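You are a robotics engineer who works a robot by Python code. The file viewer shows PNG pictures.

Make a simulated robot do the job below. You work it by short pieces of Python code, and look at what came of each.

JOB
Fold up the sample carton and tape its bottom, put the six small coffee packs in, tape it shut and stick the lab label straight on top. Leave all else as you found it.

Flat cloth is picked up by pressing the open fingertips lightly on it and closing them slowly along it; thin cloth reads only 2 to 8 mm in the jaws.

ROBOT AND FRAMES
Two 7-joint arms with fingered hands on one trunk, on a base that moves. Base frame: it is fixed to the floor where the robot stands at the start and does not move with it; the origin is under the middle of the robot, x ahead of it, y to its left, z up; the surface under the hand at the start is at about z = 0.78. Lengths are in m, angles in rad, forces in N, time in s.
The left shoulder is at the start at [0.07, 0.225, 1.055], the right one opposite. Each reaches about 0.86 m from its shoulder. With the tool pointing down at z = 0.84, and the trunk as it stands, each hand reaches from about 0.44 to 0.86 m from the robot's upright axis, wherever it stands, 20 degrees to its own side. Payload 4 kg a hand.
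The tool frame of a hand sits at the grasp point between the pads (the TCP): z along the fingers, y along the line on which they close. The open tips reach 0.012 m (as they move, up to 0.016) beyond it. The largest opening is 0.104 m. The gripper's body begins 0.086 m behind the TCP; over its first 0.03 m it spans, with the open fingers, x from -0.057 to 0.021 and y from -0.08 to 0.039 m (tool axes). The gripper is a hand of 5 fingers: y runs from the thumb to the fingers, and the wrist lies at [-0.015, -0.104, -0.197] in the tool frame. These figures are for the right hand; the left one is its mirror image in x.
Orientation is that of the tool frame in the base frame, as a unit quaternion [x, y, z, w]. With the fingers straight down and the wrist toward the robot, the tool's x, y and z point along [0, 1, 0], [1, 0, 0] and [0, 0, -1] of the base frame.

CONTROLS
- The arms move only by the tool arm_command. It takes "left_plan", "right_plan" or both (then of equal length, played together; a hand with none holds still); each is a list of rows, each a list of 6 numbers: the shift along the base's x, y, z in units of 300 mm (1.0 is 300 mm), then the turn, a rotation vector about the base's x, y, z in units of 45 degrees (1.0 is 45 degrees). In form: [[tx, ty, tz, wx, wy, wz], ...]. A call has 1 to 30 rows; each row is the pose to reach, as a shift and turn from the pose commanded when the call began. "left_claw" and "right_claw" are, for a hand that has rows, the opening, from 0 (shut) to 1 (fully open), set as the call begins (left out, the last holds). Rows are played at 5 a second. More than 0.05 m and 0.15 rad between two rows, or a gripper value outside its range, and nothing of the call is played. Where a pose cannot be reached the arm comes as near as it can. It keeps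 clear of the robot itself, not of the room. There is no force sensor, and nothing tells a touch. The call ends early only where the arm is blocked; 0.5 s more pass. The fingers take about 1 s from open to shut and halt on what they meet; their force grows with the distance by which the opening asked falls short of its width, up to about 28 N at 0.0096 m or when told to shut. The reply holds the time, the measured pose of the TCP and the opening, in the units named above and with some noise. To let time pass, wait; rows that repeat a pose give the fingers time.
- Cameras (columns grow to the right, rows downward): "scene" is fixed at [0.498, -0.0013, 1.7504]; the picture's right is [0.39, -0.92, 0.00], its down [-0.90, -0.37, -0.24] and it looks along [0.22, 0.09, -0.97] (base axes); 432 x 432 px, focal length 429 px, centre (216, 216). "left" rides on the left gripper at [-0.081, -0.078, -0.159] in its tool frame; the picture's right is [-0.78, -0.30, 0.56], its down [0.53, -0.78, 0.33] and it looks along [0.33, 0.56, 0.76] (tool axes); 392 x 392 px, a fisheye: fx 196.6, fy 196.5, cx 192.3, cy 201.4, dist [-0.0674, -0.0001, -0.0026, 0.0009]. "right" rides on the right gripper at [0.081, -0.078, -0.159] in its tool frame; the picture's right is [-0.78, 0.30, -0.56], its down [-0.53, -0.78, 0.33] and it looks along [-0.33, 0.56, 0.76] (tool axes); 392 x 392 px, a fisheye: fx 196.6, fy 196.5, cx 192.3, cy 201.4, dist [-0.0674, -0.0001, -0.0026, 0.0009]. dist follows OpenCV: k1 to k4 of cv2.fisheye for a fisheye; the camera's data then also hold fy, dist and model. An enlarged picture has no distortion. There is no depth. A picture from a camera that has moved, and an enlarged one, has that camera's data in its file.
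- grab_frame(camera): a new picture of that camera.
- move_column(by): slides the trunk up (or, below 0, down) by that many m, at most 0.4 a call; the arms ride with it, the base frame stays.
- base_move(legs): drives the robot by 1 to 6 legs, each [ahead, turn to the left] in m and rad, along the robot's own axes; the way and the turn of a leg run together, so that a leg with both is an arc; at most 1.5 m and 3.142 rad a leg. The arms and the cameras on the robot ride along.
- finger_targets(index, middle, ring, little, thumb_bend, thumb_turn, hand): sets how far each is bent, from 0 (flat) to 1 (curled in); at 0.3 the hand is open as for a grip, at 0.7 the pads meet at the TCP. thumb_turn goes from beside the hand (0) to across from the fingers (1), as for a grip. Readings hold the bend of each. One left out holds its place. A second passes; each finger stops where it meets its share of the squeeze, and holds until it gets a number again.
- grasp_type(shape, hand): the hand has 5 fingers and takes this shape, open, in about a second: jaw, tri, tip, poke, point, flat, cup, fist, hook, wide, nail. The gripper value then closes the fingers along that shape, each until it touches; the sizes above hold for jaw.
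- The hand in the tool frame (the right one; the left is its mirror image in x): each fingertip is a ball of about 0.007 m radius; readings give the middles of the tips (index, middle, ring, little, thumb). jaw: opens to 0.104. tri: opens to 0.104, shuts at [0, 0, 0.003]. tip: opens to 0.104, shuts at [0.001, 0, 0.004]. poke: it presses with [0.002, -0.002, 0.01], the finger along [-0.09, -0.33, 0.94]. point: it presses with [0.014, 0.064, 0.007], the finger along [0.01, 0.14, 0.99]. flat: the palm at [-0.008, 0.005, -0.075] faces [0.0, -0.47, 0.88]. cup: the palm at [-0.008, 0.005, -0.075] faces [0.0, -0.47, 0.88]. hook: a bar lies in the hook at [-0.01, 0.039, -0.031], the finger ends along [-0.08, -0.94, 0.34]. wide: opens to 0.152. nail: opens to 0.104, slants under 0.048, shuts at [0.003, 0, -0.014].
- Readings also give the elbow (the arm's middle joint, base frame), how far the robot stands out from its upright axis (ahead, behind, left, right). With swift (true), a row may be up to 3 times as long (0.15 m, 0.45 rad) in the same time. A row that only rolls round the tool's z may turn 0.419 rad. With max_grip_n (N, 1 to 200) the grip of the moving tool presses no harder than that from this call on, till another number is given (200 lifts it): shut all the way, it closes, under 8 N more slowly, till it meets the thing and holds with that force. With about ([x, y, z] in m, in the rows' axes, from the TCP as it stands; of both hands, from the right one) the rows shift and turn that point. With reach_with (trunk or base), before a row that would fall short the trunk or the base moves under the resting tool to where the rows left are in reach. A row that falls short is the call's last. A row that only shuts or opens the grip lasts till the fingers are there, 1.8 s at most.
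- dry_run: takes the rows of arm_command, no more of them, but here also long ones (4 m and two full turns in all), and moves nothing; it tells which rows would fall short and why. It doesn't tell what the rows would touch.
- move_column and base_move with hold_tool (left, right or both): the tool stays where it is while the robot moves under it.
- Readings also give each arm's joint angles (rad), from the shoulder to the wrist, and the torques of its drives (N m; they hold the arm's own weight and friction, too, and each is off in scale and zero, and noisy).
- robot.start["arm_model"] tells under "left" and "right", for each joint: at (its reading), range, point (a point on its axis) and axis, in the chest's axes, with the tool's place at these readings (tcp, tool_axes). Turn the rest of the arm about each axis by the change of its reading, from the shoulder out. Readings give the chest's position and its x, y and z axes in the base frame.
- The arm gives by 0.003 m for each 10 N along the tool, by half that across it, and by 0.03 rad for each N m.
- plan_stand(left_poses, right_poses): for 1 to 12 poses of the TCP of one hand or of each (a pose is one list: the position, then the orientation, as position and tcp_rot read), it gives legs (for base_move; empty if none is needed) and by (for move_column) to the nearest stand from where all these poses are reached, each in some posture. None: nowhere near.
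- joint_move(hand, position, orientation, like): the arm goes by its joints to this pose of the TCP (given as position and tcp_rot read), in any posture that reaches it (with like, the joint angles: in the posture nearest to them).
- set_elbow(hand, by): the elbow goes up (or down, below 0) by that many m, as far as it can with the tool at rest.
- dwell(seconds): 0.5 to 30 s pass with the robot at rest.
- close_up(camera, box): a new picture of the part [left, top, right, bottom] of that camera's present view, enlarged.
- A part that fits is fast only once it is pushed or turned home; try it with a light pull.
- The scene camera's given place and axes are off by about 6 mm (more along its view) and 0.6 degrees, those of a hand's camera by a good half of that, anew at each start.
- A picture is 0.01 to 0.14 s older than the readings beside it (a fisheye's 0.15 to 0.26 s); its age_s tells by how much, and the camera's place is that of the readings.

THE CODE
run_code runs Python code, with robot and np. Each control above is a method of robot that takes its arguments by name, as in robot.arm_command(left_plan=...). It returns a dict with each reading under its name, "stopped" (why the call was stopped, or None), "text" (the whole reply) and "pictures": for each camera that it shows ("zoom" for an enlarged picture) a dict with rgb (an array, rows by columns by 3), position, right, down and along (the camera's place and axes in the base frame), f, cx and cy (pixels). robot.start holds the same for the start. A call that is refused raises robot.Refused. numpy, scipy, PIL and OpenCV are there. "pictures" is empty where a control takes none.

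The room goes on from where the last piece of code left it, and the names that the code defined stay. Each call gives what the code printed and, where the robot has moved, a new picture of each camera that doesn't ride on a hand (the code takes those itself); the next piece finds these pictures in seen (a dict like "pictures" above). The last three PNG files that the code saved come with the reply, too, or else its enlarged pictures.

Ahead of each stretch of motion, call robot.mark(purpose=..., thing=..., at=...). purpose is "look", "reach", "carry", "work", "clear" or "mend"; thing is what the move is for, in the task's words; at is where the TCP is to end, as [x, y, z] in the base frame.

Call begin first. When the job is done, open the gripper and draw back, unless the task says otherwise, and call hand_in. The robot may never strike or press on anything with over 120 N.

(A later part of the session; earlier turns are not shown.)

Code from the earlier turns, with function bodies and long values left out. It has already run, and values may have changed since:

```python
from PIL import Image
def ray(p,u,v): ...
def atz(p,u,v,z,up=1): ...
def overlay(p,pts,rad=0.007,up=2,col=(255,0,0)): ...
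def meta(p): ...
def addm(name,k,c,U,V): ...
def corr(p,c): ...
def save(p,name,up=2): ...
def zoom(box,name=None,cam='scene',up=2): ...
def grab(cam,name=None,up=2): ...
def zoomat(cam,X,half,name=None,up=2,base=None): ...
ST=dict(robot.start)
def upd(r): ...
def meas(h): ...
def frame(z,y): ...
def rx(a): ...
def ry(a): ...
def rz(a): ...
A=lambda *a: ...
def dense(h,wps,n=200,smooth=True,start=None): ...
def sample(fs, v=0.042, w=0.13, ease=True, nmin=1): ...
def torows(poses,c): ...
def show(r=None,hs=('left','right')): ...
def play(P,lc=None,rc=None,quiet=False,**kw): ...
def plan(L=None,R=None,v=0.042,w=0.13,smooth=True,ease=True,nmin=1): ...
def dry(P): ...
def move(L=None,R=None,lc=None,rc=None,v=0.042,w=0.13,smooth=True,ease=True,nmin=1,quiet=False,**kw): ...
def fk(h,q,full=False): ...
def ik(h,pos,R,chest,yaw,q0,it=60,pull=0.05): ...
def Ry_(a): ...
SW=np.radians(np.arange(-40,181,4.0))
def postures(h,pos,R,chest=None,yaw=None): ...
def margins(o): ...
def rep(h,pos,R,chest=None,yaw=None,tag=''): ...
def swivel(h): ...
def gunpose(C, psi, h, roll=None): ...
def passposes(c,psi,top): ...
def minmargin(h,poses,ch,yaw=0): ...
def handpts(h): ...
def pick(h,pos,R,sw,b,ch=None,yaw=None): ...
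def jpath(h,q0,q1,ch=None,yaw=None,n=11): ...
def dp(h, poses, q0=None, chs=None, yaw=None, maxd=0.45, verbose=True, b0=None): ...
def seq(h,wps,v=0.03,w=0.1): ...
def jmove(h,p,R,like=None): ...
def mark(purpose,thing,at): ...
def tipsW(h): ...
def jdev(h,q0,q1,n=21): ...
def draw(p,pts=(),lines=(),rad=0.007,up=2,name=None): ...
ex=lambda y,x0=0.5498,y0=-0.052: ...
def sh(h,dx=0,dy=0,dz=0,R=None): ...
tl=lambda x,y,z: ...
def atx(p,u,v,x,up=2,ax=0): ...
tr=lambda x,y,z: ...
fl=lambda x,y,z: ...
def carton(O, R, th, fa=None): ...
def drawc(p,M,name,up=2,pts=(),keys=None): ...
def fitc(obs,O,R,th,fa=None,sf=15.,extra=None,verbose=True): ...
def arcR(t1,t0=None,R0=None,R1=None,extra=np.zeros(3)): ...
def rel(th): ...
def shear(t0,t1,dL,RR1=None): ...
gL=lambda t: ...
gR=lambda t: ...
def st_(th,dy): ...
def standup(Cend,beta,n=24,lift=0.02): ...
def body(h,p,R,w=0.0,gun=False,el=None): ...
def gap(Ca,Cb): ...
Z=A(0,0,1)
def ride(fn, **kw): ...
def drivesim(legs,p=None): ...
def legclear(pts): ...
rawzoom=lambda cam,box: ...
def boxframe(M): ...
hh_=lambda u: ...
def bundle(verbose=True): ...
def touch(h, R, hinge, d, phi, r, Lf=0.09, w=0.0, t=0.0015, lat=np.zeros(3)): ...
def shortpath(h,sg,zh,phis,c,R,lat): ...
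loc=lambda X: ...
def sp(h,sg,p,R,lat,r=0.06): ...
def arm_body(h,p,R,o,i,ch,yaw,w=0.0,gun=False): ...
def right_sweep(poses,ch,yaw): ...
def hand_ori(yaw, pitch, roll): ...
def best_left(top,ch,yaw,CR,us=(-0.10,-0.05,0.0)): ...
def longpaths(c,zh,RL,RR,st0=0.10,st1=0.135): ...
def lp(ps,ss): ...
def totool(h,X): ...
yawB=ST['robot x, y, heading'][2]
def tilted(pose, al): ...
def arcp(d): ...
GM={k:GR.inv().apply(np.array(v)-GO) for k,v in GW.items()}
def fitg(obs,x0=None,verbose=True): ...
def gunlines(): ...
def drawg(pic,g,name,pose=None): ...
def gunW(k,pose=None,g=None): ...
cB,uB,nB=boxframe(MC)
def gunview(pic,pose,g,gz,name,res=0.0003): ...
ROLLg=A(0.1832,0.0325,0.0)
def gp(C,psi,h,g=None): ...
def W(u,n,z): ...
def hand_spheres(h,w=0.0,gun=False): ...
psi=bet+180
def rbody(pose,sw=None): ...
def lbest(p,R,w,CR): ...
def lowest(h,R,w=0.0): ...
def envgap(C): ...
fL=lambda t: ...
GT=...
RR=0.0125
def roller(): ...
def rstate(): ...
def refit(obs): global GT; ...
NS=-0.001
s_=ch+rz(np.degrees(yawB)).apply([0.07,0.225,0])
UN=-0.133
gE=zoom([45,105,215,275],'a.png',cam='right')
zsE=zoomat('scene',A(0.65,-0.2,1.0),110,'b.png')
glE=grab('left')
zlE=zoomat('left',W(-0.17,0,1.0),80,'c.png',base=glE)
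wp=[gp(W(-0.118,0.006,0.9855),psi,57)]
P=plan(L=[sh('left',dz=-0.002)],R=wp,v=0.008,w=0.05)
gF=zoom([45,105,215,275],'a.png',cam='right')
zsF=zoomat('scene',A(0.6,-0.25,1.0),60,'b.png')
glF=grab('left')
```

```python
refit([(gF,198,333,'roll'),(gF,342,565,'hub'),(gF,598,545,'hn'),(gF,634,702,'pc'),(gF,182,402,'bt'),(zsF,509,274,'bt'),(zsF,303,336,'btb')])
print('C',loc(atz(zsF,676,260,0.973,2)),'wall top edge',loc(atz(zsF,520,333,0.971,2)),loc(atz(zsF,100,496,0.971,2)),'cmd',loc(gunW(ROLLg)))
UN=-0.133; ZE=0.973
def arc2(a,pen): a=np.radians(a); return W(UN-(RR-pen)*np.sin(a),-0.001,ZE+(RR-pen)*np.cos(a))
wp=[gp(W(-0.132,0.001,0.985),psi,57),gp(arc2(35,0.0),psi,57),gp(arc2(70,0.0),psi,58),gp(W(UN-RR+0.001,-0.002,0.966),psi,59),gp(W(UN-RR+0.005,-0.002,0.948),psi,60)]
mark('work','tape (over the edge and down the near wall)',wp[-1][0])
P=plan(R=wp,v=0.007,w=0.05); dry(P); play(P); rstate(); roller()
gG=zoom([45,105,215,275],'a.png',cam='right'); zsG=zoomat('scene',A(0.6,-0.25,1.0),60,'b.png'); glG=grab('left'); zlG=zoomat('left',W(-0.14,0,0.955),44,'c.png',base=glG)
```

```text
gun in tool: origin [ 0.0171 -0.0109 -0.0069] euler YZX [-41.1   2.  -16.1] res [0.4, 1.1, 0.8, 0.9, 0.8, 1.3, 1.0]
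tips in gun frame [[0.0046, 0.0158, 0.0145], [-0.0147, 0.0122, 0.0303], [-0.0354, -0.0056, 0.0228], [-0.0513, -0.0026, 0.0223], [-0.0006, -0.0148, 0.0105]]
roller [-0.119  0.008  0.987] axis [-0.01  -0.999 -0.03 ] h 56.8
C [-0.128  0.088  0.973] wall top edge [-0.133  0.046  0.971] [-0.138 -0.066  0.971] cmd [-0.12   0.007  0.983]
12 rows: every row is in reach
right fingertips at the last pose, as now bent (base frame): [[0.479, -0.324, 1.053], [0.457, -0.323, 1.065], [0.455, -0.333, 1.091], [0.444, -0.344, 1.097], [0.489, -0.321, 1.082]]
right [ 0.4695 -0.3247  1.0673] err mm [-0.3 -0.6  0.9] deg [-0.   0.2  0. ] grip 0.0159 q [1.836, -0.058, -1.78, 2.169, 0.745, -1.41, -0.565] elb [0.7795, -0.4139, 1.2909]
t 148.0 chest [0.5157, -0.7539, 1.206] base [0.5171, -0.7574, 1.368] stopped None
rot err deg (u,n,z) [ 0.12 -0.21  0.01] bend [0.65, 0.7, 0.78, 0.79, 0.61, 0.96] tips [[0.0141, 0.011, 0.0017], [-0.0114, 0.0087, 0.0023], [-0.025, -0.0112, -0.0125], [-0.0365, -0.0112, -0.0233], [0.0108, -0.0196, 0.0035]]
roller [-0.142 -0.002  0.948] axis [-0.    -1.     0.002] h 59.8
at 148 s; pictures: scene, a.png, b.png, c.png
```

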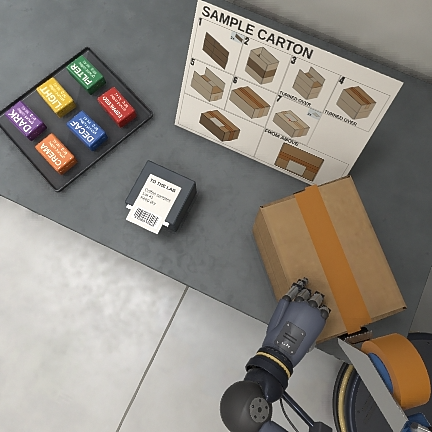

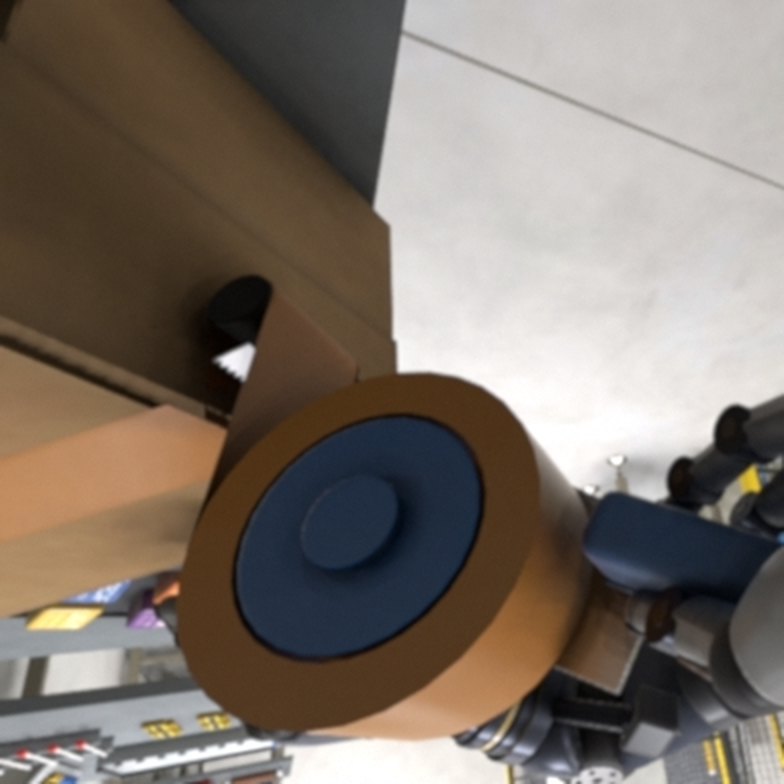

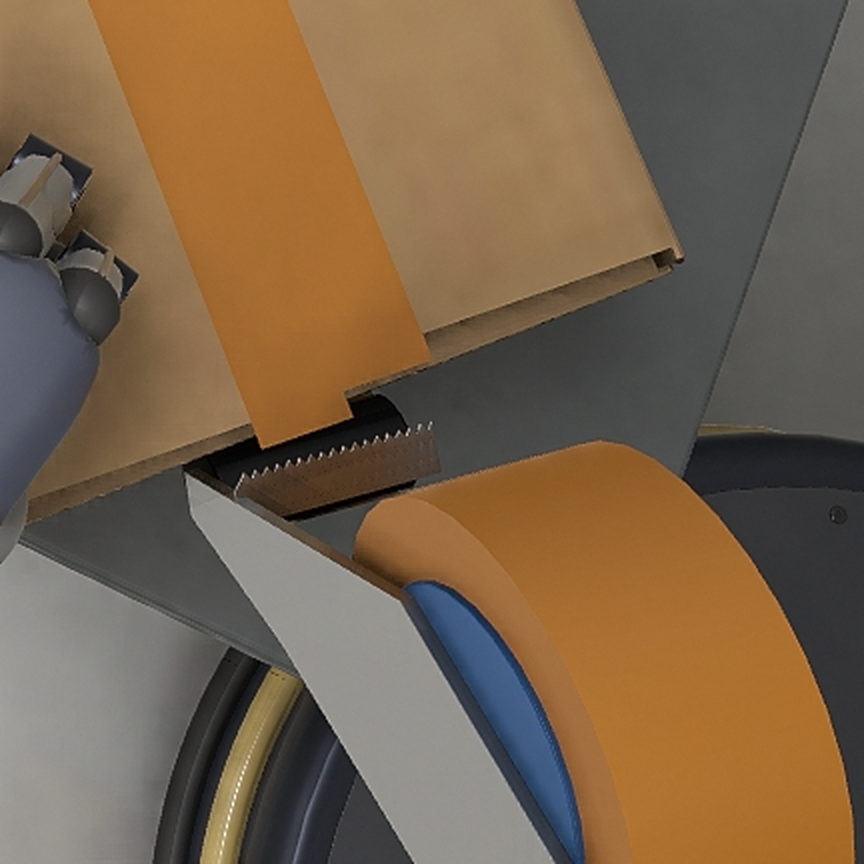

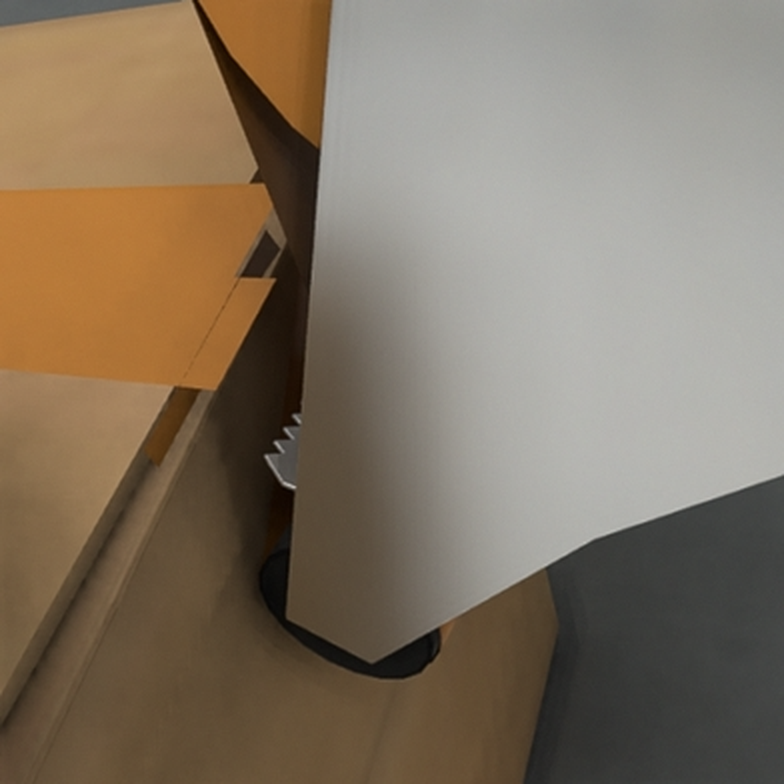

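```python
refit([(gG,240,299,'roll'),(gG,349,521,'hub'),(gG,599,524,'hn'),(gG,620,694,'pc'),(gG,212,361,'bt'),(zsG,431,424,'bt'),(zsG,239,477,'btb')])
print('cmd',loc(gunW(ROLLg)),'blade',loc(gunW('bt',meas('right'))),loc(gunW('btb',meas('right'))))
z1=zoomat('left',W(-0.135,-0.01,0.955),22,'a.png',base=glG)
gg=grab('right'); z2=zoomat('right',W(-0.135,0.01,0.955),26,'b.png',base=gg)
im=Image.fromarray(np.clip((z2['rgb']/255.)**0.55*255,0,255).astype(np.uint8)).resize((784,784),Image.BICUBIC); im.save('b.png')
im=Image.fromarray(np.clip((z1['rgb']/255.)**0.6*255,0,255).astype(np.uint8)).resize((784,784),Image.BICUBIC); im.save('a.png')
```

```text
gun in tool: origin [ 0.0192 -0.0081 -0.0065] euler YZX [-40.5   6.4 -11.6] res [0.5, 1.2, 0.5, 1.3, 2.0, 0.8, 1.4]
tips in gun frame [[0.0036, 0.0165, 0.0131], [-0.0156, 0.0129, 0.0298], [-0.0376, -0.0038, 0.0239], [-0.0533, -0.002, 0.0235], [-0.0012, -0.0139, 0.0105]]
roller [-0.151 -0.006  0.935] axis [ 0.034 -0.997  0.072] h 55.5
cmd [-0.15  -0.006  0.934] blade [-0.147  0.02   0.961] [-0.145 -0.029  0.965]
at 148 s; pictures: b.png, a.png
```

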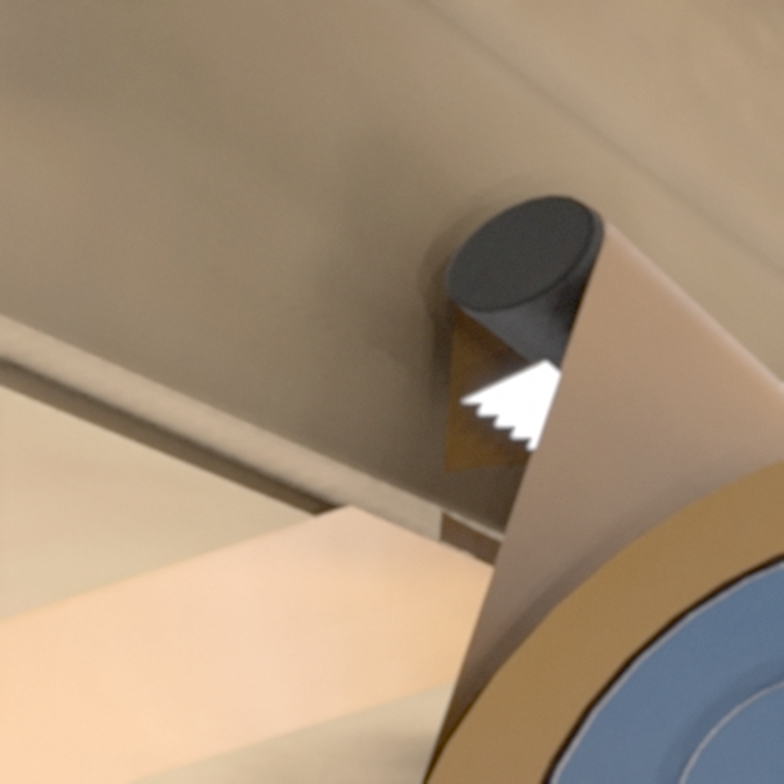

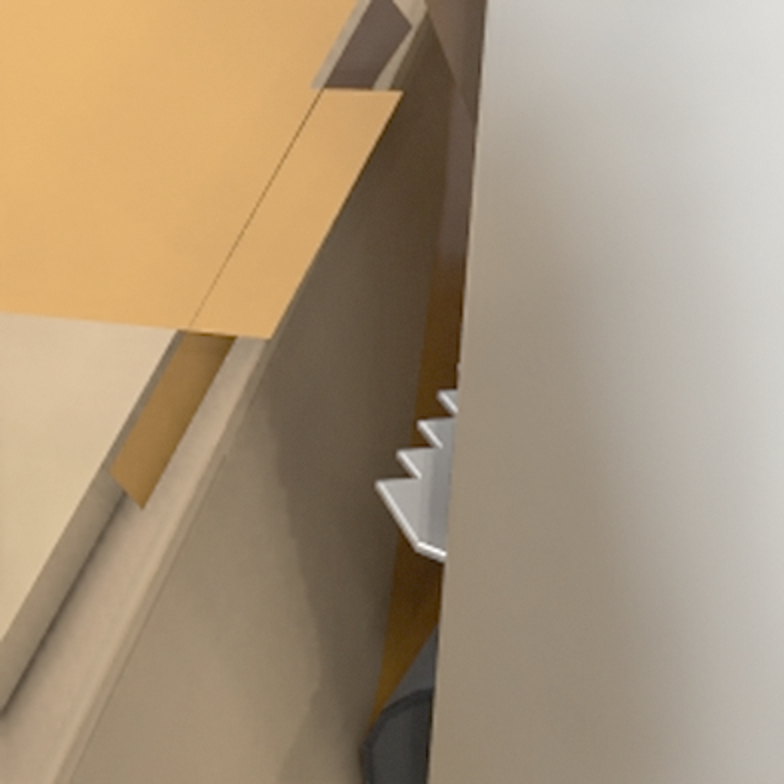

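```python
wp=[gp(W(-0.1455,-0.003,0.939),psi+2.5,61),gp(W(-0.139,-0.002,0.935),psi+2.5,62)]
mark('work','tape (press the tail on the near wall)',wp[-1][0])
P=plan(R=wp,v=0.007,w=0.05); dry(P); play(P); rstate(); roller()
def bright(p,name,g=0.6): Image.fromarray(np.clip((p['rgb']/255.)**g*255,0,255).astype(np.uint8)).resize((2*p['rgb'].shape[0],)*2,Image.BICUBIC).save(name)
gH=zoom([45,105,215,275],cam='right'); zsH=zoomat('scene',A(0.6,-0.25,1.0),60,'b.png'); glH=grab('left'); zlH=zoomat('left',W(-0.14,0,0.955),40,base=glH)
bright(gH,'a.png'); bright(zlH,'c.png')
```

```text
6 rows: every row is in reach
right fingertips at the last pose, as now bent (base frame): [[0.482, -0.332, 1.034], [0.459, -0.332, 1.046], [0.454, -0.343, 1.071], [0.444, -0.354, 1.077], [0.489, -0.329, 1.063]]
right [ 0.4721 -0.3332  1.0501] err mm [ 0.9 -1.2  0.8] deg [-0.2  0.2  0.1] grip 0.016 q [1.67, -0.049, -1.74, 2.185, 0.677, -1.539, -0.792] elb [0.7828, -0.4049, 1.2343]
t 149.7 chest [0.5157, -0.7539, 1.2055] base [0.5171, -0.7574, 1.368] stopped None
rot err deg (u,n,z) [-0.04 -0.25  0.05] bend [0.64, 0.7, 0.78, 0.8, 0.62, 0.95] tips [[0.0155, 0.0135, 0.0036], [-0.0114, 0.0087, 0.0023], [-0.0254, -0.012, -0.0135], [-0.0361, -0.0116, -0.025], [0.0111, -0.0183, 0.0027]]
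roller [-0.14  -0.001  0.935] axis [-0.045 -0.999 -0.   ] h 61.7
at 150 s; pictures: scene, b.png, a.png, c.png
```

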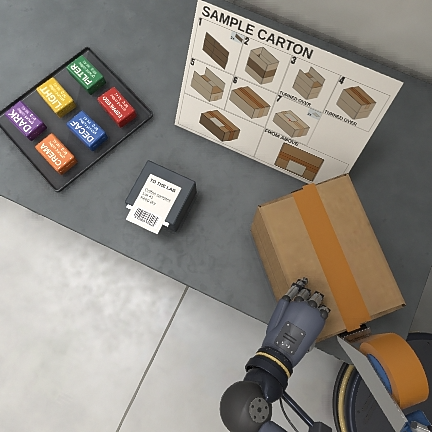

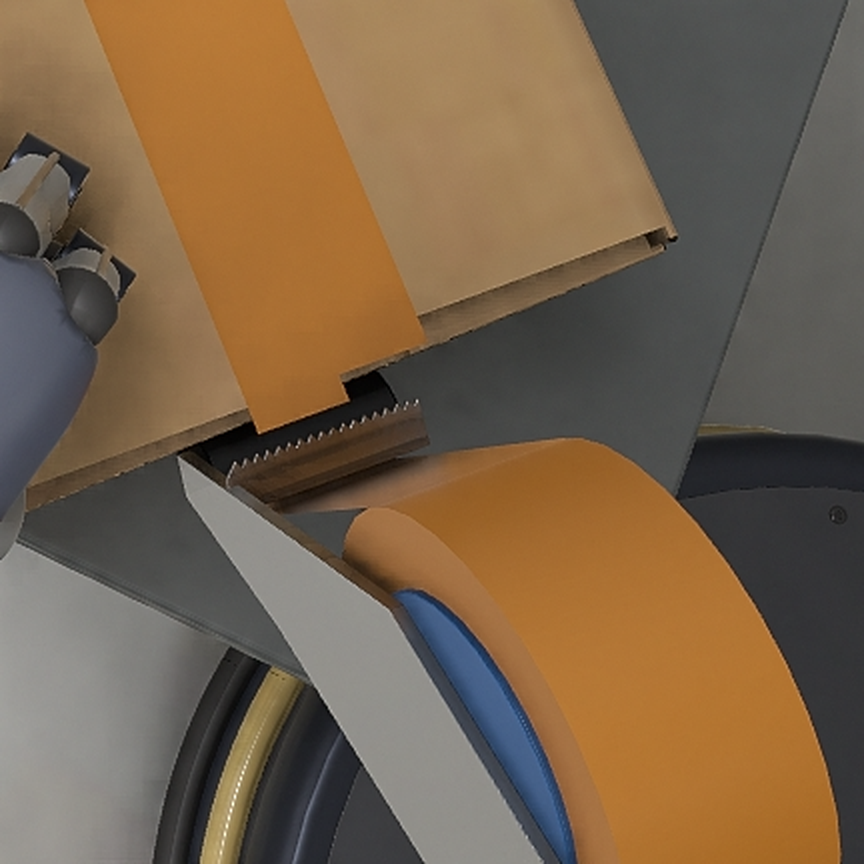

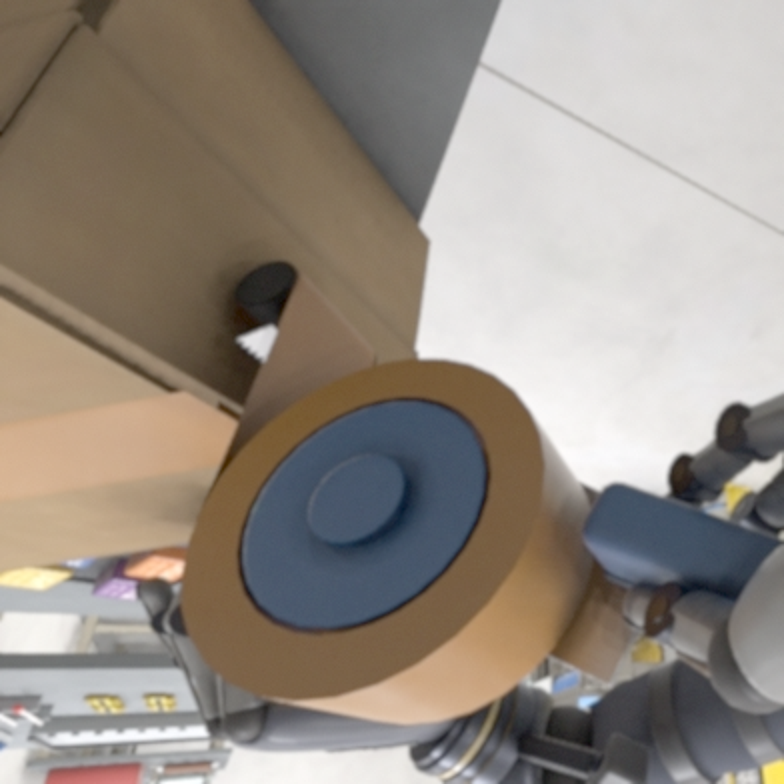

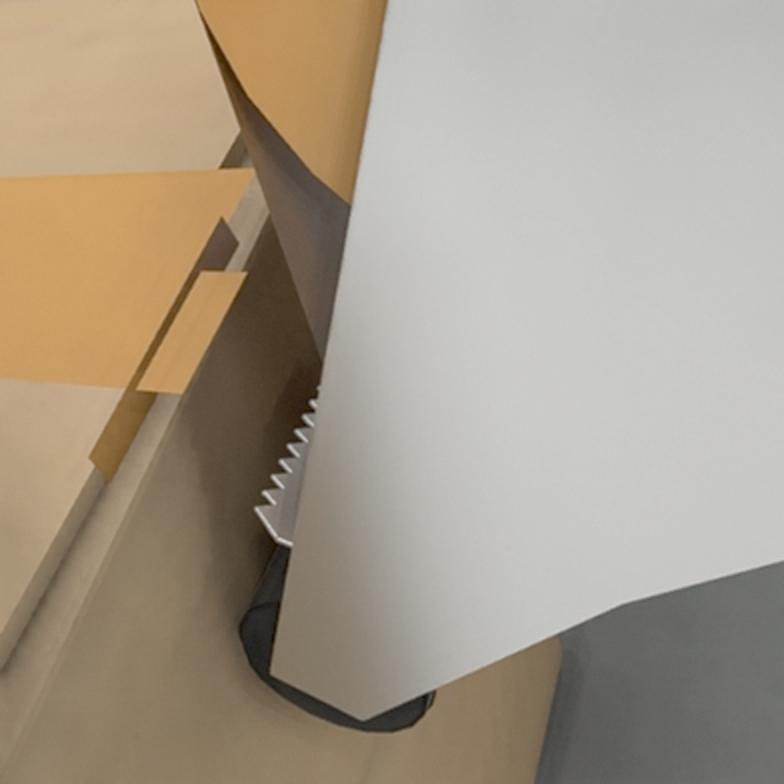

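```python
refit([(gH,267,284,'roll'),(gH,356,498,'hub'),(gH,599,517,'hn'),(gH,612,683,'pc'),(gH,236,339,'bt'),(zsH,417,402,'bt'),(zsH,232,463,'btb'),(zlH,258,509,'btb')])
print('C',loc(atz(zsH,666,238,0.973,2)),'wall top edge',loc(atz(zsH,520,308,0.971,2)),loc(atz(zsH,100,483,0.971,2)),'cmd',loc(gunW(ROLLg)))
print('span top',loc(atz(zlH,90,458,0.976,2)),loc(atz(zlH,221,217,0.976,2)))
gg=grab('right'); z2=zoomat('right',W(-0.132,0.01,0.945),26,base=gg); bright(z2,'a.png',0.5)
print('left tips',[loc(x).tolist() for x in tipsW('left')]); show(hs=('left',))
z3=zoomat('scene',W(0.13,0,0.96),24,'b.png')
```

```text
gun in tool: origin [ 0.0177 -0.0044 -0.0043] euler YZX [-39.8   8.4  -7.7] res [0.6, 0.6, 1.8, 1.5, 0.9, 0.6, 0.5, 0.5]
tips in gun frame [[0.0059, 0.0161, 0.0097], [-0.016, 0.0123, 0.0255], [-0.0397, -0.0045, 0.0201], [-0.0551, -0.0016, 0.0185], [-0.0026, -0.0148, 0.0076]]
roller [-0.145 -0.005  0.927] axis [-0.004 -0.998  0.058] h 59.6
C [-0.122  0.088  0.973] wall top edge [-0.127  0.048  0.971] [-0.135 -0.065  0.971] cmd [-0.144 -0.007  0.927]
span top [-0.13  -0.04   0.976] [-0.128  0.008  0.976]
left tips [[-0.086, -0.055, 0.987], [-0.075, -0.068, 0.983], [-0.062, -0.078, 0.982], [-0.031, -0.073, 1.005], [-0.084, -0.063, 0.987]]
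left [ 0.6001 -0.1565  0.9859] err mm [ 0.2 -0.2  2.9] deg [ 0.3 -0.1 -0.1] grip 0.0 q [1.028, 0.38, -0.768, 1.045, 1.953, -1.339, -1.051] elb [0.2582, -0.3464, 1.0567]
t 149.7 chest [0.5157, -0.7539, 1.2055] base [0.5171, -0.7574, 1.368] stopped None
at 150 s; pictures: a.png, b.png
```

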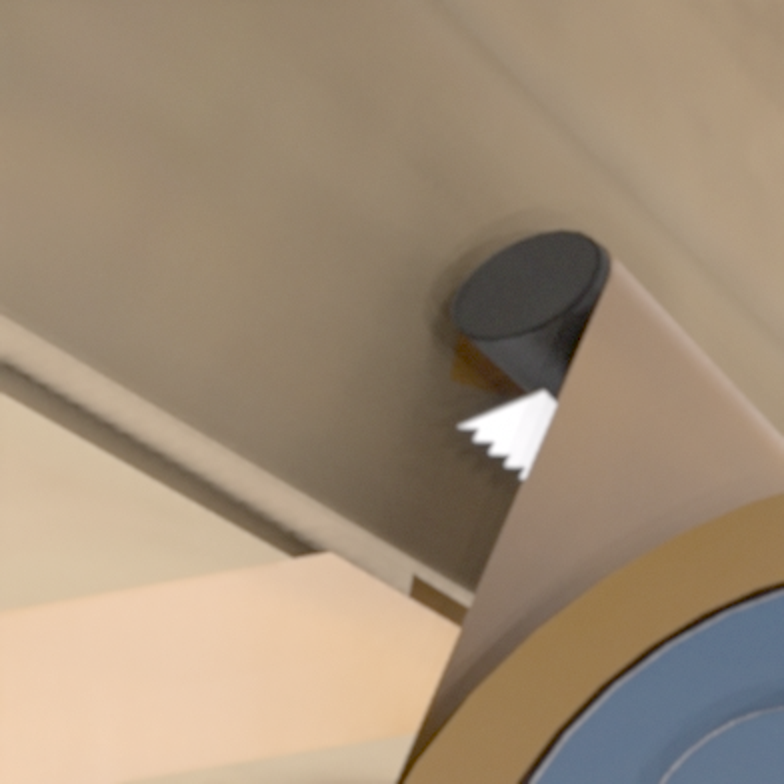

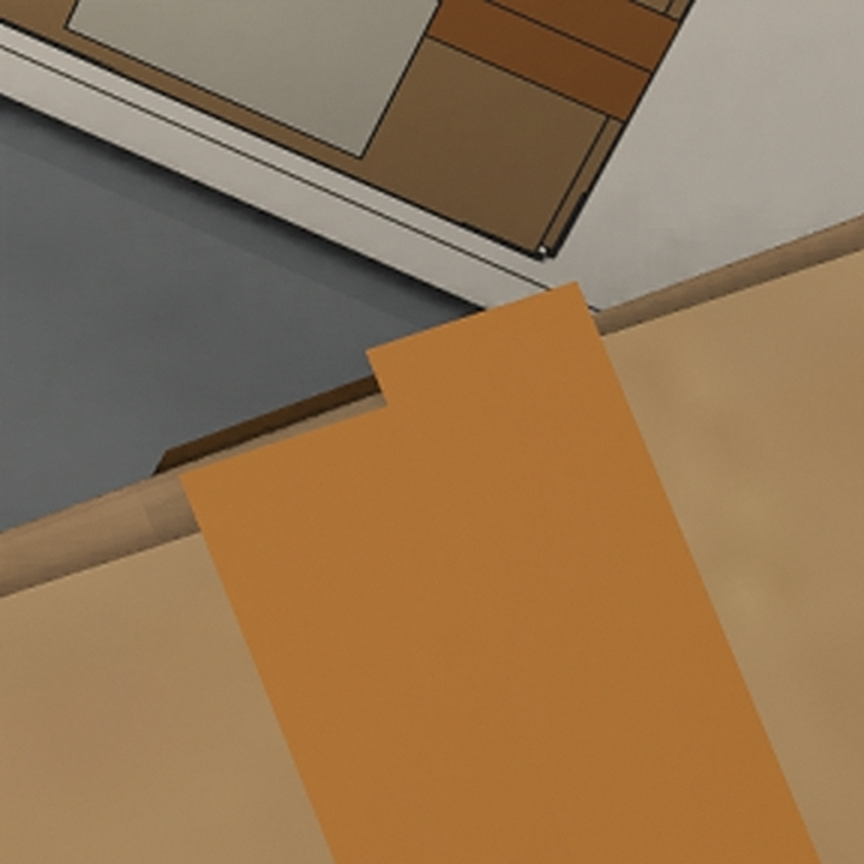

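```python
CLn=body('left',*meas('left'),0.0,el=ST['left_elbow']); CLn=np.vstack([CLn]+[[*(np.array(ST['left_elbow'])*(1-t)+s_*t),0.06] for t in np.linspace(0,1,6)])
ch=np.array(ST['chest position'])
for dz in (0,0.08,-0.08):
  for h in (62,70,78,86):
    out=[]
    for z in (0.96,0.915):
        p,R=gp(W(-0.138,-0.002,z),psi+3.5,h); o,D=postures('right',p,R,ch+A(0,0,dz)); m=margins(o)[0]; i=m.argmax()
        out.append((round(float(m[i]),2),round(np.degrees(SW[i])),o['Q'][0,i].round(1).tolist(),round(float(gap(CLn,arm_body('right',p,R,o,i,ch,yawB,0.02,True))),3)))
    print(dz,h,out)
```

```text
0 62 [(0.3, 88, [1.5, -0.0, -1.6, 2.2, 0.7, -1.7, -1.1], 0.048), (0.32, 84, [1.4, 0.0, -1.6, 2.2, 0.5, -1.7, -1.1], 0.062)]
0 70 [(0.28, 96, [1.6, -0.1, -1.7, 2.2, 0.6, -1.7, -1.0], 0.048), (0.29, 92, [1.5, -0.1, -1.8, 2.2, 0.5, -1.7, -1.0], 0.065)]
0 78 [(0.18, 96, [1.5, -0.2, -1.8, 2.1, 0.5, -1.8, -1.0], 0.049), (0.24, 28, [0.5, -0.1, -1.4, 2.1, -0.4, -1.8, -2.0], 0.068)]
0 86 [(0.2, 28, [0.5, -0.1, -1.5, 2.1, -0.6, -1.8, -2.1], 0.049), (0.29, 28, [0.4, -0.1, -1.5, 2.0, -0.6, -1.7, -2.0], 0.072)]
0.08 62 [(0.34, 80, [1.3, 0.0, -1.7, 2.2, 0.4, -1.7, -1.1], 0.048), (0.39, 76, [1.2, 0.0, -1.8, 2.1, 0.3, -1.6, -1.1], 0.062)]
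0.08 70 [(0.3, 88, [1.4, -0.1, -1.9, 2.1, 0.4, -1.7, -1.0], 0.048), (0.39, 28, [0.4, 0.0, -1.4, 2.0, -0.3, -1.6, -1.9], 0.065)]
0.08 78 [(0.33, 28, [0.4, -0.0, -1.5, 2.0, -0.5, -1.7, -1.9], 0.049), (0.41, 32, [0.5, 0.0, -1.5, 1.9, -0.5, -1.6, -1.8], 0.068)]
0.08 86 [(0.35, 32, [0.5, -0.0, -1.6, 1.9, -0.6, -1.7, -1.9], 0.049), (0.4, 36, [0.5, -0.0, -1.7, 1.8, -0.6, -1.6, -1.7], 0.072)]
-0.08 62 [(0.34, 96, [1.8, 0.0, -1.4, 2.2, 1.0, -1.6, -1.1], 0.048), (0.31, 92, [1.7, -0.0, -1.5, 2.2, 0.8, -1.7, -1.0], 0.062)]
-0.08 70 [(0.31, 104, [1.8, -0.1, -1.6, 2.2, 0.9, -1.7, -1.0], 0.048), (0.29, 100, [1.7, -0.1, -1.7, 2.2, 0.8, -1.7, -1.0], 0.065)]
-0.08 78 [(0.2, 104, [1.8, -0.2, -1.7, 2.2, 0.8, -1.8, -1.0], 0.049), (0.19, 100, [1.6, -0.2, -1.8, 2.2, 0.6, -1.8, -1.0], 0.068)]
-0.08 86 [(0.1, 104, [1.7, -0.3, -1.8, 2.1, 0.6, -1.9, -1.0], 0.049), (0.16, 24, [0.4, -0.2, -1.4, 2.1, -0.6, -1.8, -2.2], 0.072)]
at 150 s; pictures: none, as the robot has not moved
```

```python
ps2=psi+4
wp=[gp(W(-0.147,-0.003,0.945),ps2,69),gp(W(-0.144,-0.002,0.963),ps2,75),gp(W(-0.134,-0.002,0.963),ps2,76),gp(W(-0.132,-0.002,0.945),ps2,76)]
mark('mend','tape (press the tail on the near wall)',wp[-1][0])
fR=dense('right',wp); fL0=dense('left',[sh('left',dz=-0.005)])
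P=sample({'left':lambda t:fL0(min(1,t*2.5)),'right':fR},0.009,0.06); dry(P); play(P); rstate(); roller()
print('left tips',[loc(x).tolist() for x in tipsW('left')])
gI=zoom([45,105,215,275],cam='right'); zsI=zoomat('scene',A(0.6,-0.25,1.0),60,'b.png'); glI=grab('left'); zlI=zoomat('left',W(-0.14,0,0.955),40,base=glI)
bright(gI,'a.png'); bright(zlI,'c.png')
```

```text
10 rows: every row is in reach
left fingertips at the last pose, as now bent (base frame): [[0.605, -0.165, 0.979], [0.604, -0.148, 0.976], [0.609, -0.132, 0.975], [0.634, -0.115, 0.998], [0.602, -0.158, 0.98]]
right fingertips at the last pose, as now bent (base frame): [[0.479, -0.345, 1.005], [0.454, -0.349, 1.013], [0.444, -0.365, 1.036], [0.434, -0.378, 1.037], [0.48, -0.348, 1.037]]
left [ 0.6003 -0.1573  0.9848] err mm [ 0.4 -1.   6.8] deg [ 0.5 -0.8  0. ] grip 0.0 q [1.016, 0.377, -0.768, 1.04, 1.958, -1.33, -1.072] elb [0.262, -0.3488, 1.0612]
right [ 0.4645 -0.3553  1.0198] err mm [-0.4 -5.6  0.3] deg [-0.3  0.3  0.2] grip 0.017 q [1.389, -0.148, -1.812, 2.154, 0.389, -1.834, -1.082] elb [0.7512, -0.4047, 1.1497]
t 152.2 chest [0.517, -0.7541, 1.2118] base [0.5171, -0.7574, 1.368] stopped None
rot err deg (u,n,z) [-0.04 -0.39  0.15] bend [0.62, 0.7, 0.79, 0.81, 0.62, 0.96] tips [[0.0153, 0.0135, 0.0039], [-0.0114, 0.0087, 0.0023], [-0.025, -0.0133, -0.0138], [-0.0367, -0.0141, -0.025], [0.0111, -0.0174, 0.0019]]
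roller [-0.136  0.002  0.944] axis [-0.072 -0.997 -0.   ] h 75.6
left tips [[-0.087, -0.054, 0.984], [-0.076, -0.067, 0.981], [-0.063, -0.078, 0.981], [-0.03, -0.071, 1.007], [-0.085, -0.065, 0.984]]
at 152 s; pictures: scene, b.png, a.png, c.png
```

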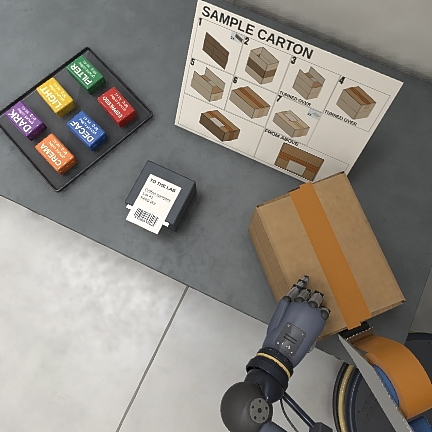

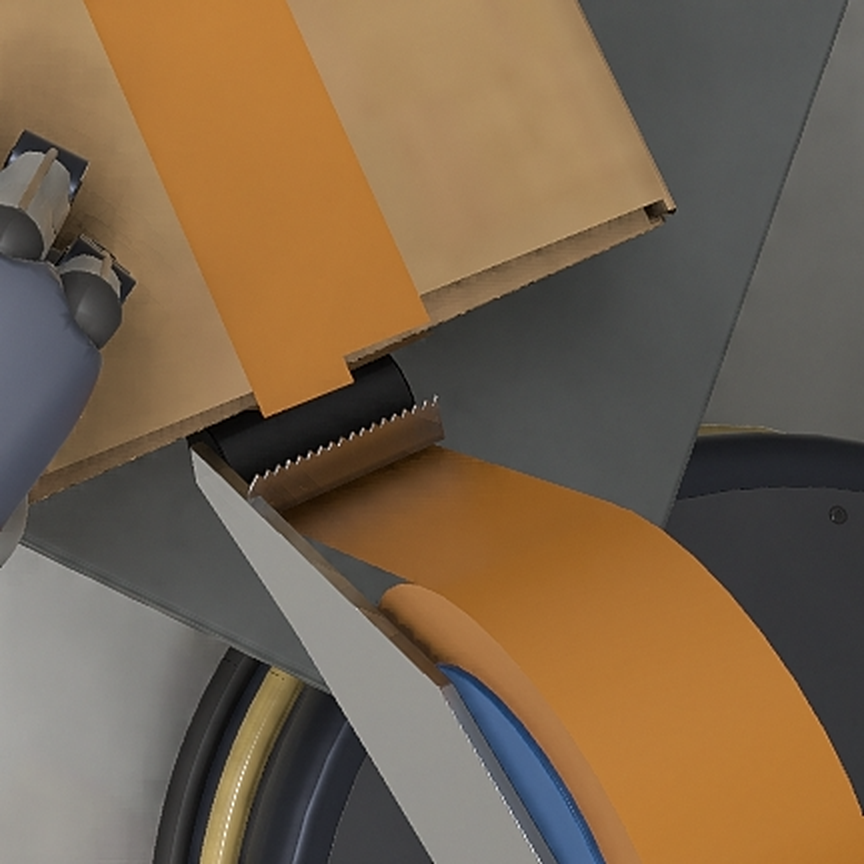

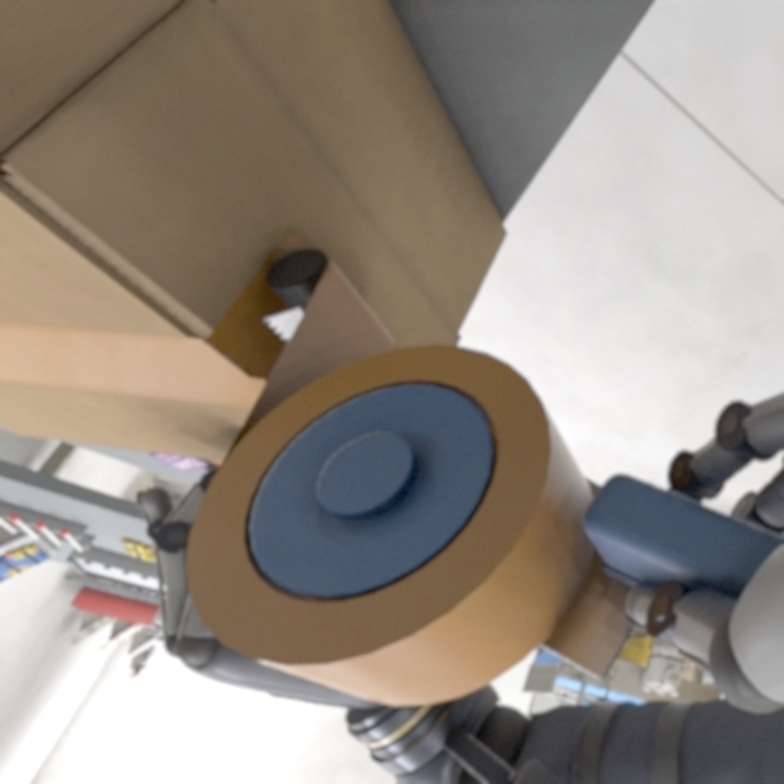

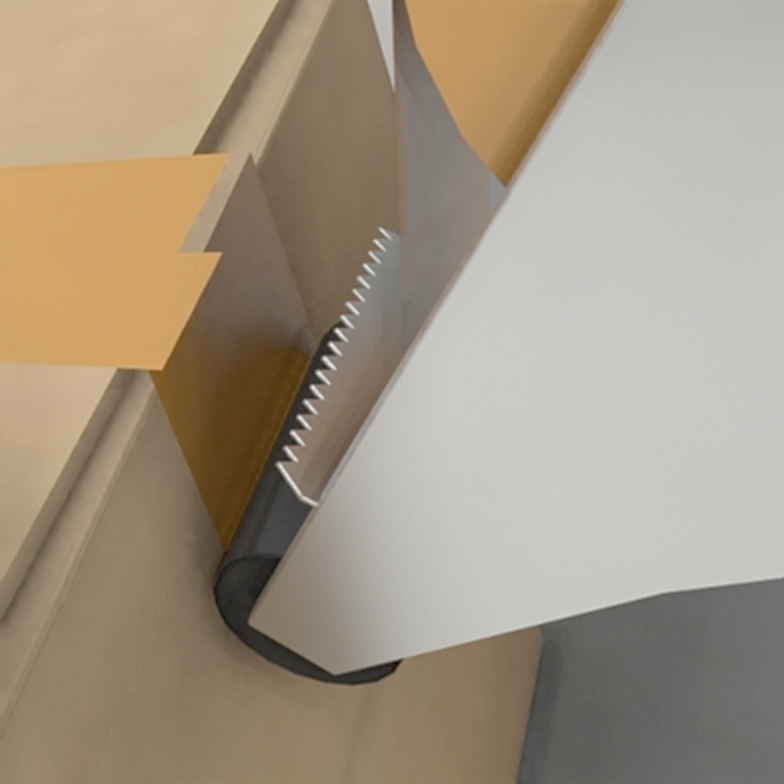

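```python
refit([(gI,298,267,'roll'),(gI,367,473,'hub'),(gI,599,512,'hn'),(gI,604,679,'pc'),(gI,262,319,'bt'),(zsI,435,398,'bt'),(zsI,253,478,'btb'),(zlI,280,463,'btb'),(zlI,383,229,'bt')])
zsJ=zoomat('scene',A(0.71,-0.15,0.97),110,'a.png')
a_=atz(zsI,520,288,0.971,2); b_=atz(zsI,100,473,0.971,2)
print('C',loc(atz(zsI,667,210,0.973,2)),'wall top edge',loc(a_),loc(b_),'cmd',loc(gunW(ROLLg)))
def atplane(p,u,v,P0,nrm,up=2):
    o,d=ray(p,(u+.5)/up-.5,(v+.5)/up-.5); return o+d*((P0-o)@nrm)/(d@nrm)
e=(a_-b_)/np.linalg.norm(a_-b_); nw=np.cross(e,Z); print('wall yaw',np.degrees(np.arctan2(e@uB,e@nB)))
print('tail corners',loc(atplane(gI,207,340,a_,nw)),loc(atplane(gI,290,230,a_,nw)),loc(atplane(zlI,150,372,a_,nw)),loc(atplane(zlI,249,152,a_,nw)))
```

```text
gun in tool: origin [ 0.019  -0.0041 -0.004 ] euler YZX [-40.4  12.   -6.1] res [0.2, 1.3, 2.9, 1.2, 1.9, 0.7, 1.2, 0.8, 0.8]
tips in gun frame [[0.0059, 0.0158, 0.0102], [-0.016, 0.0138, 0.0261], [-0.0409, -0.0029, 0.0209], [-0.0569, -0.0002, 0.0202], [-0.0049, -0.0135, 0.0082]]
roller [-0.141 -0.002  0.933] axis [-0.082 -0.996  0.029] h 72.0
C [-0.116  0.091  0.973] wall top edge [-0.123  0.05   0.971] [-0.133 -0.064  0.971] cmd [-0.136 -0.005  0.934]
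wall yaw 4.9742860410288365
tail corners [-0.125  0.025  0.974] [-0.125  0.025  0.914] [-0.129 -0.02   0.972] [-0.125  0.028  0.973]
at 152 s; pictures: a.png
```

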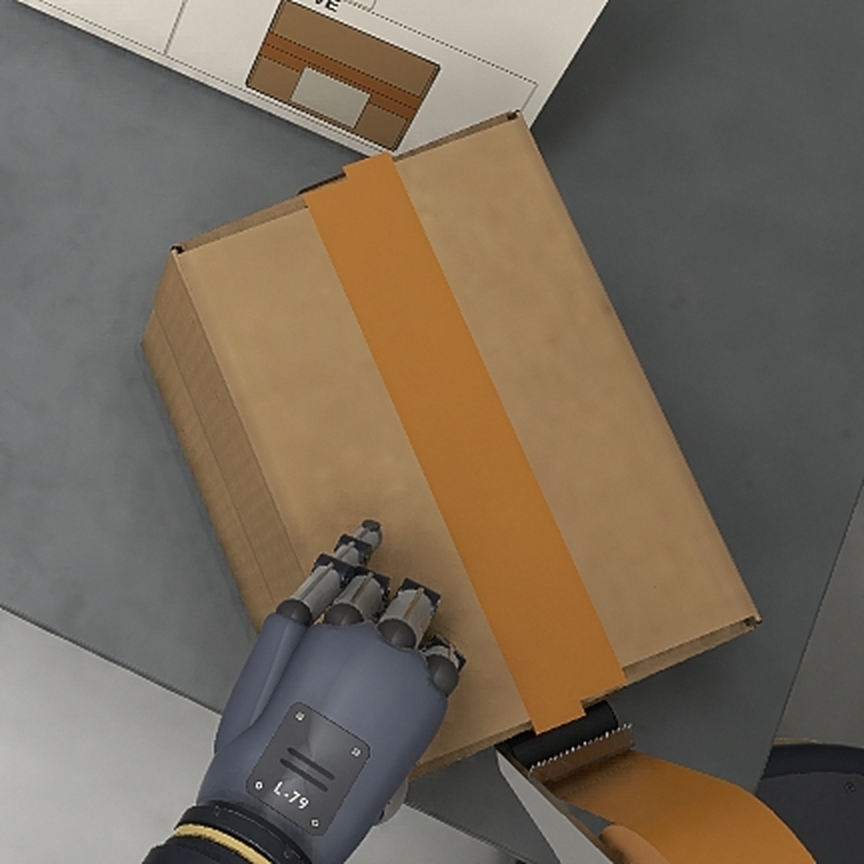

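```python
UN=-0.1275; ps2=psi+5
def cutpose(h,z,pen,n=0.002):
    hh=np.radians(h); d=max(RR,0.0255*np.cos(hh)-0.012*np.sin(hh)); return gp(W(UN-d+pen,n,z),ps2,h)
wp=[cutpose(72,0.918,0.004),cutpose(55,0.916,0.001),cutpose(40,0.916,0.001),cutpose(27,0.917,0.005)]
P=plan(R=wp,v=0.02,w=0.09); dry(P)
print([round(float(gap(CLn,rbody(q))),3) for q in P['right']])
mark('work','tape (cut it with the blade)',wp[-1][0])
play(P); rstate(); roller()
gJ=zoom([45,105,215,275],cam='right'); zsJ=zoomat('scene',A(0.6,-0.25,1.0),60,'b.png'); glJ=grab('left'); zlJ=zoomat('left',W(-0.14,0,0.945),40,base=glJ)
bright(gJ,'a.png'); bright(zlJ,'c.png')
```

```text
12 rows: every row is in reach
right fingertips at the last pose, as now bent (base frame): [[0.549, -0.283, 1.083], [0.532, -0.278, 1.104], [0.538, -0.279, 1.134], [0.533, -0.287, 1.147], [0.565, -0.269, 1.106]]
[0.062, 0.07, 0.07, 0.066, 0.059, 0.052, 0.044, 0.037, 0.029, 0.022, 0.018, 0.016]
right [ 0.5428 -0.2821  1.1061] err mm [-2.5 -6.   3.7] deg [-0.6  0.4  0.1] grip 0.017 q [1.312, 0.354, -1.091, 2.072, 1.201, -1.379, -1.431] elb [0.9111, -0.4517, 1.1382]
t 155.1 chest [0.5164, -0.7554, 1.2096] base [0.5171, -0.7574, 1.368] stopped None
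rot err deg (u,n,z) [-0.24 -0.67  0.14] bend [0.62, 0.7, 0.79, 0.82, 0.62, 0.95] tips [[0.016, 0.0153, 0.0044], [-0.0114, 0.0087, 0.0023], [-0.0252, -0.0138, -0.0147], [-0.0351, -0.0158, -0.0278], [0.0111, -0.0174, 0.0019]]
roller [-0.148  0.006  0.92 ] axis [-0.09  -0.996 -0.003] h 26.2
at 155 s; pictures: scene, b.png, a.png, c.png
```

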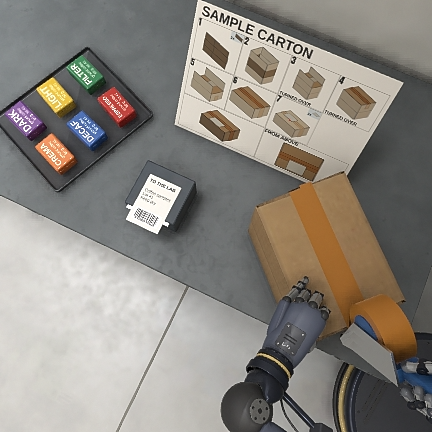

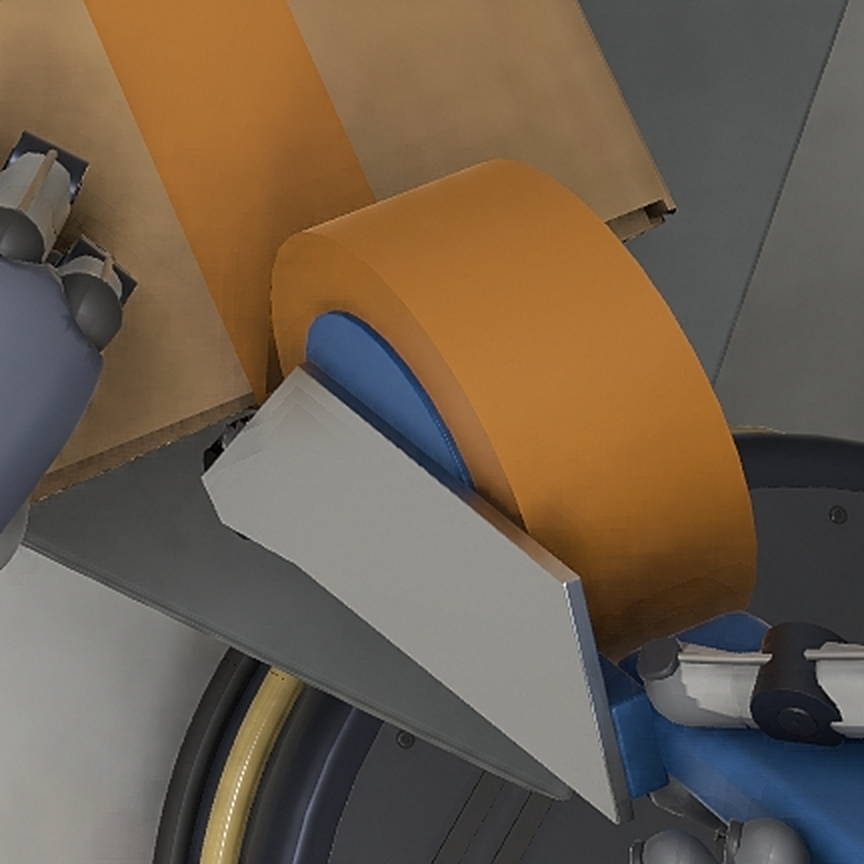

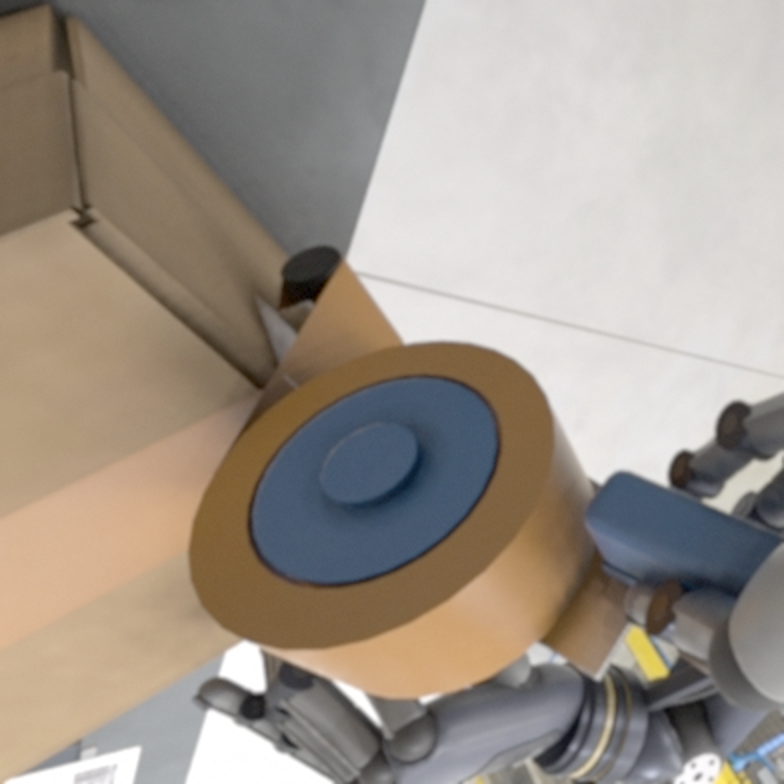

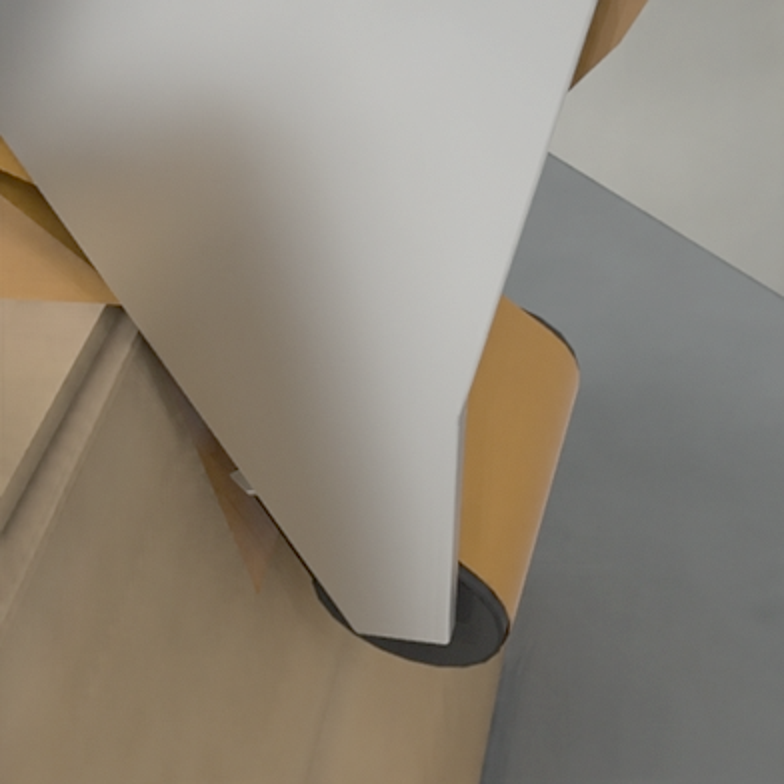

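```python
gg=grab('right'); z2=zoomat('right',W(-0.142,0.02,0.93),20,base=gg); bright(z2,'a.png',0.55)
z1=zoomat('left',W(-0.14,-0.02,0.93),18,base=glJ); bright(z1,'b.png',0.7)
refit([(gJ,311,264,'roll'),(gJ,370,462,'hub'),(gJ,601,506,'hn'),(gJ,598,678,'pc'),(zsJ,574,578,'pc'),(zsJ,625,822,'pc2'),(zlJ,231,473,'btb')])
print(loc(gunW('bt',meas('right'))),loc(gunW('btb',meas('right'))))
```

```text
gun in tool: origin [ 0.0184 -0.0038 -0.0056] euler YZX [-40.5  12.9  -3.2] res [0.3, 1.1, 2.6, 1.0, 0.7, 0.5, 0.4]
tips in gun frame [[0.0088, 0.017, 0.0102], [-0.0143, 0.0146, 0.0262], [-0.0403, -0.0022, 0.0213], [-0.0564, -0.0004, 0.0179], [-0.0037, -0.0137, 0.0097]]
roller [-0.152  0.005  0.92 ] axis [-0.045 -0.999  0.02 ] h 25.3
[-0.132  0.029  0.941] [-0.134 -0.021  0.943]
at 155 s; pictures: a.png, b.png
```

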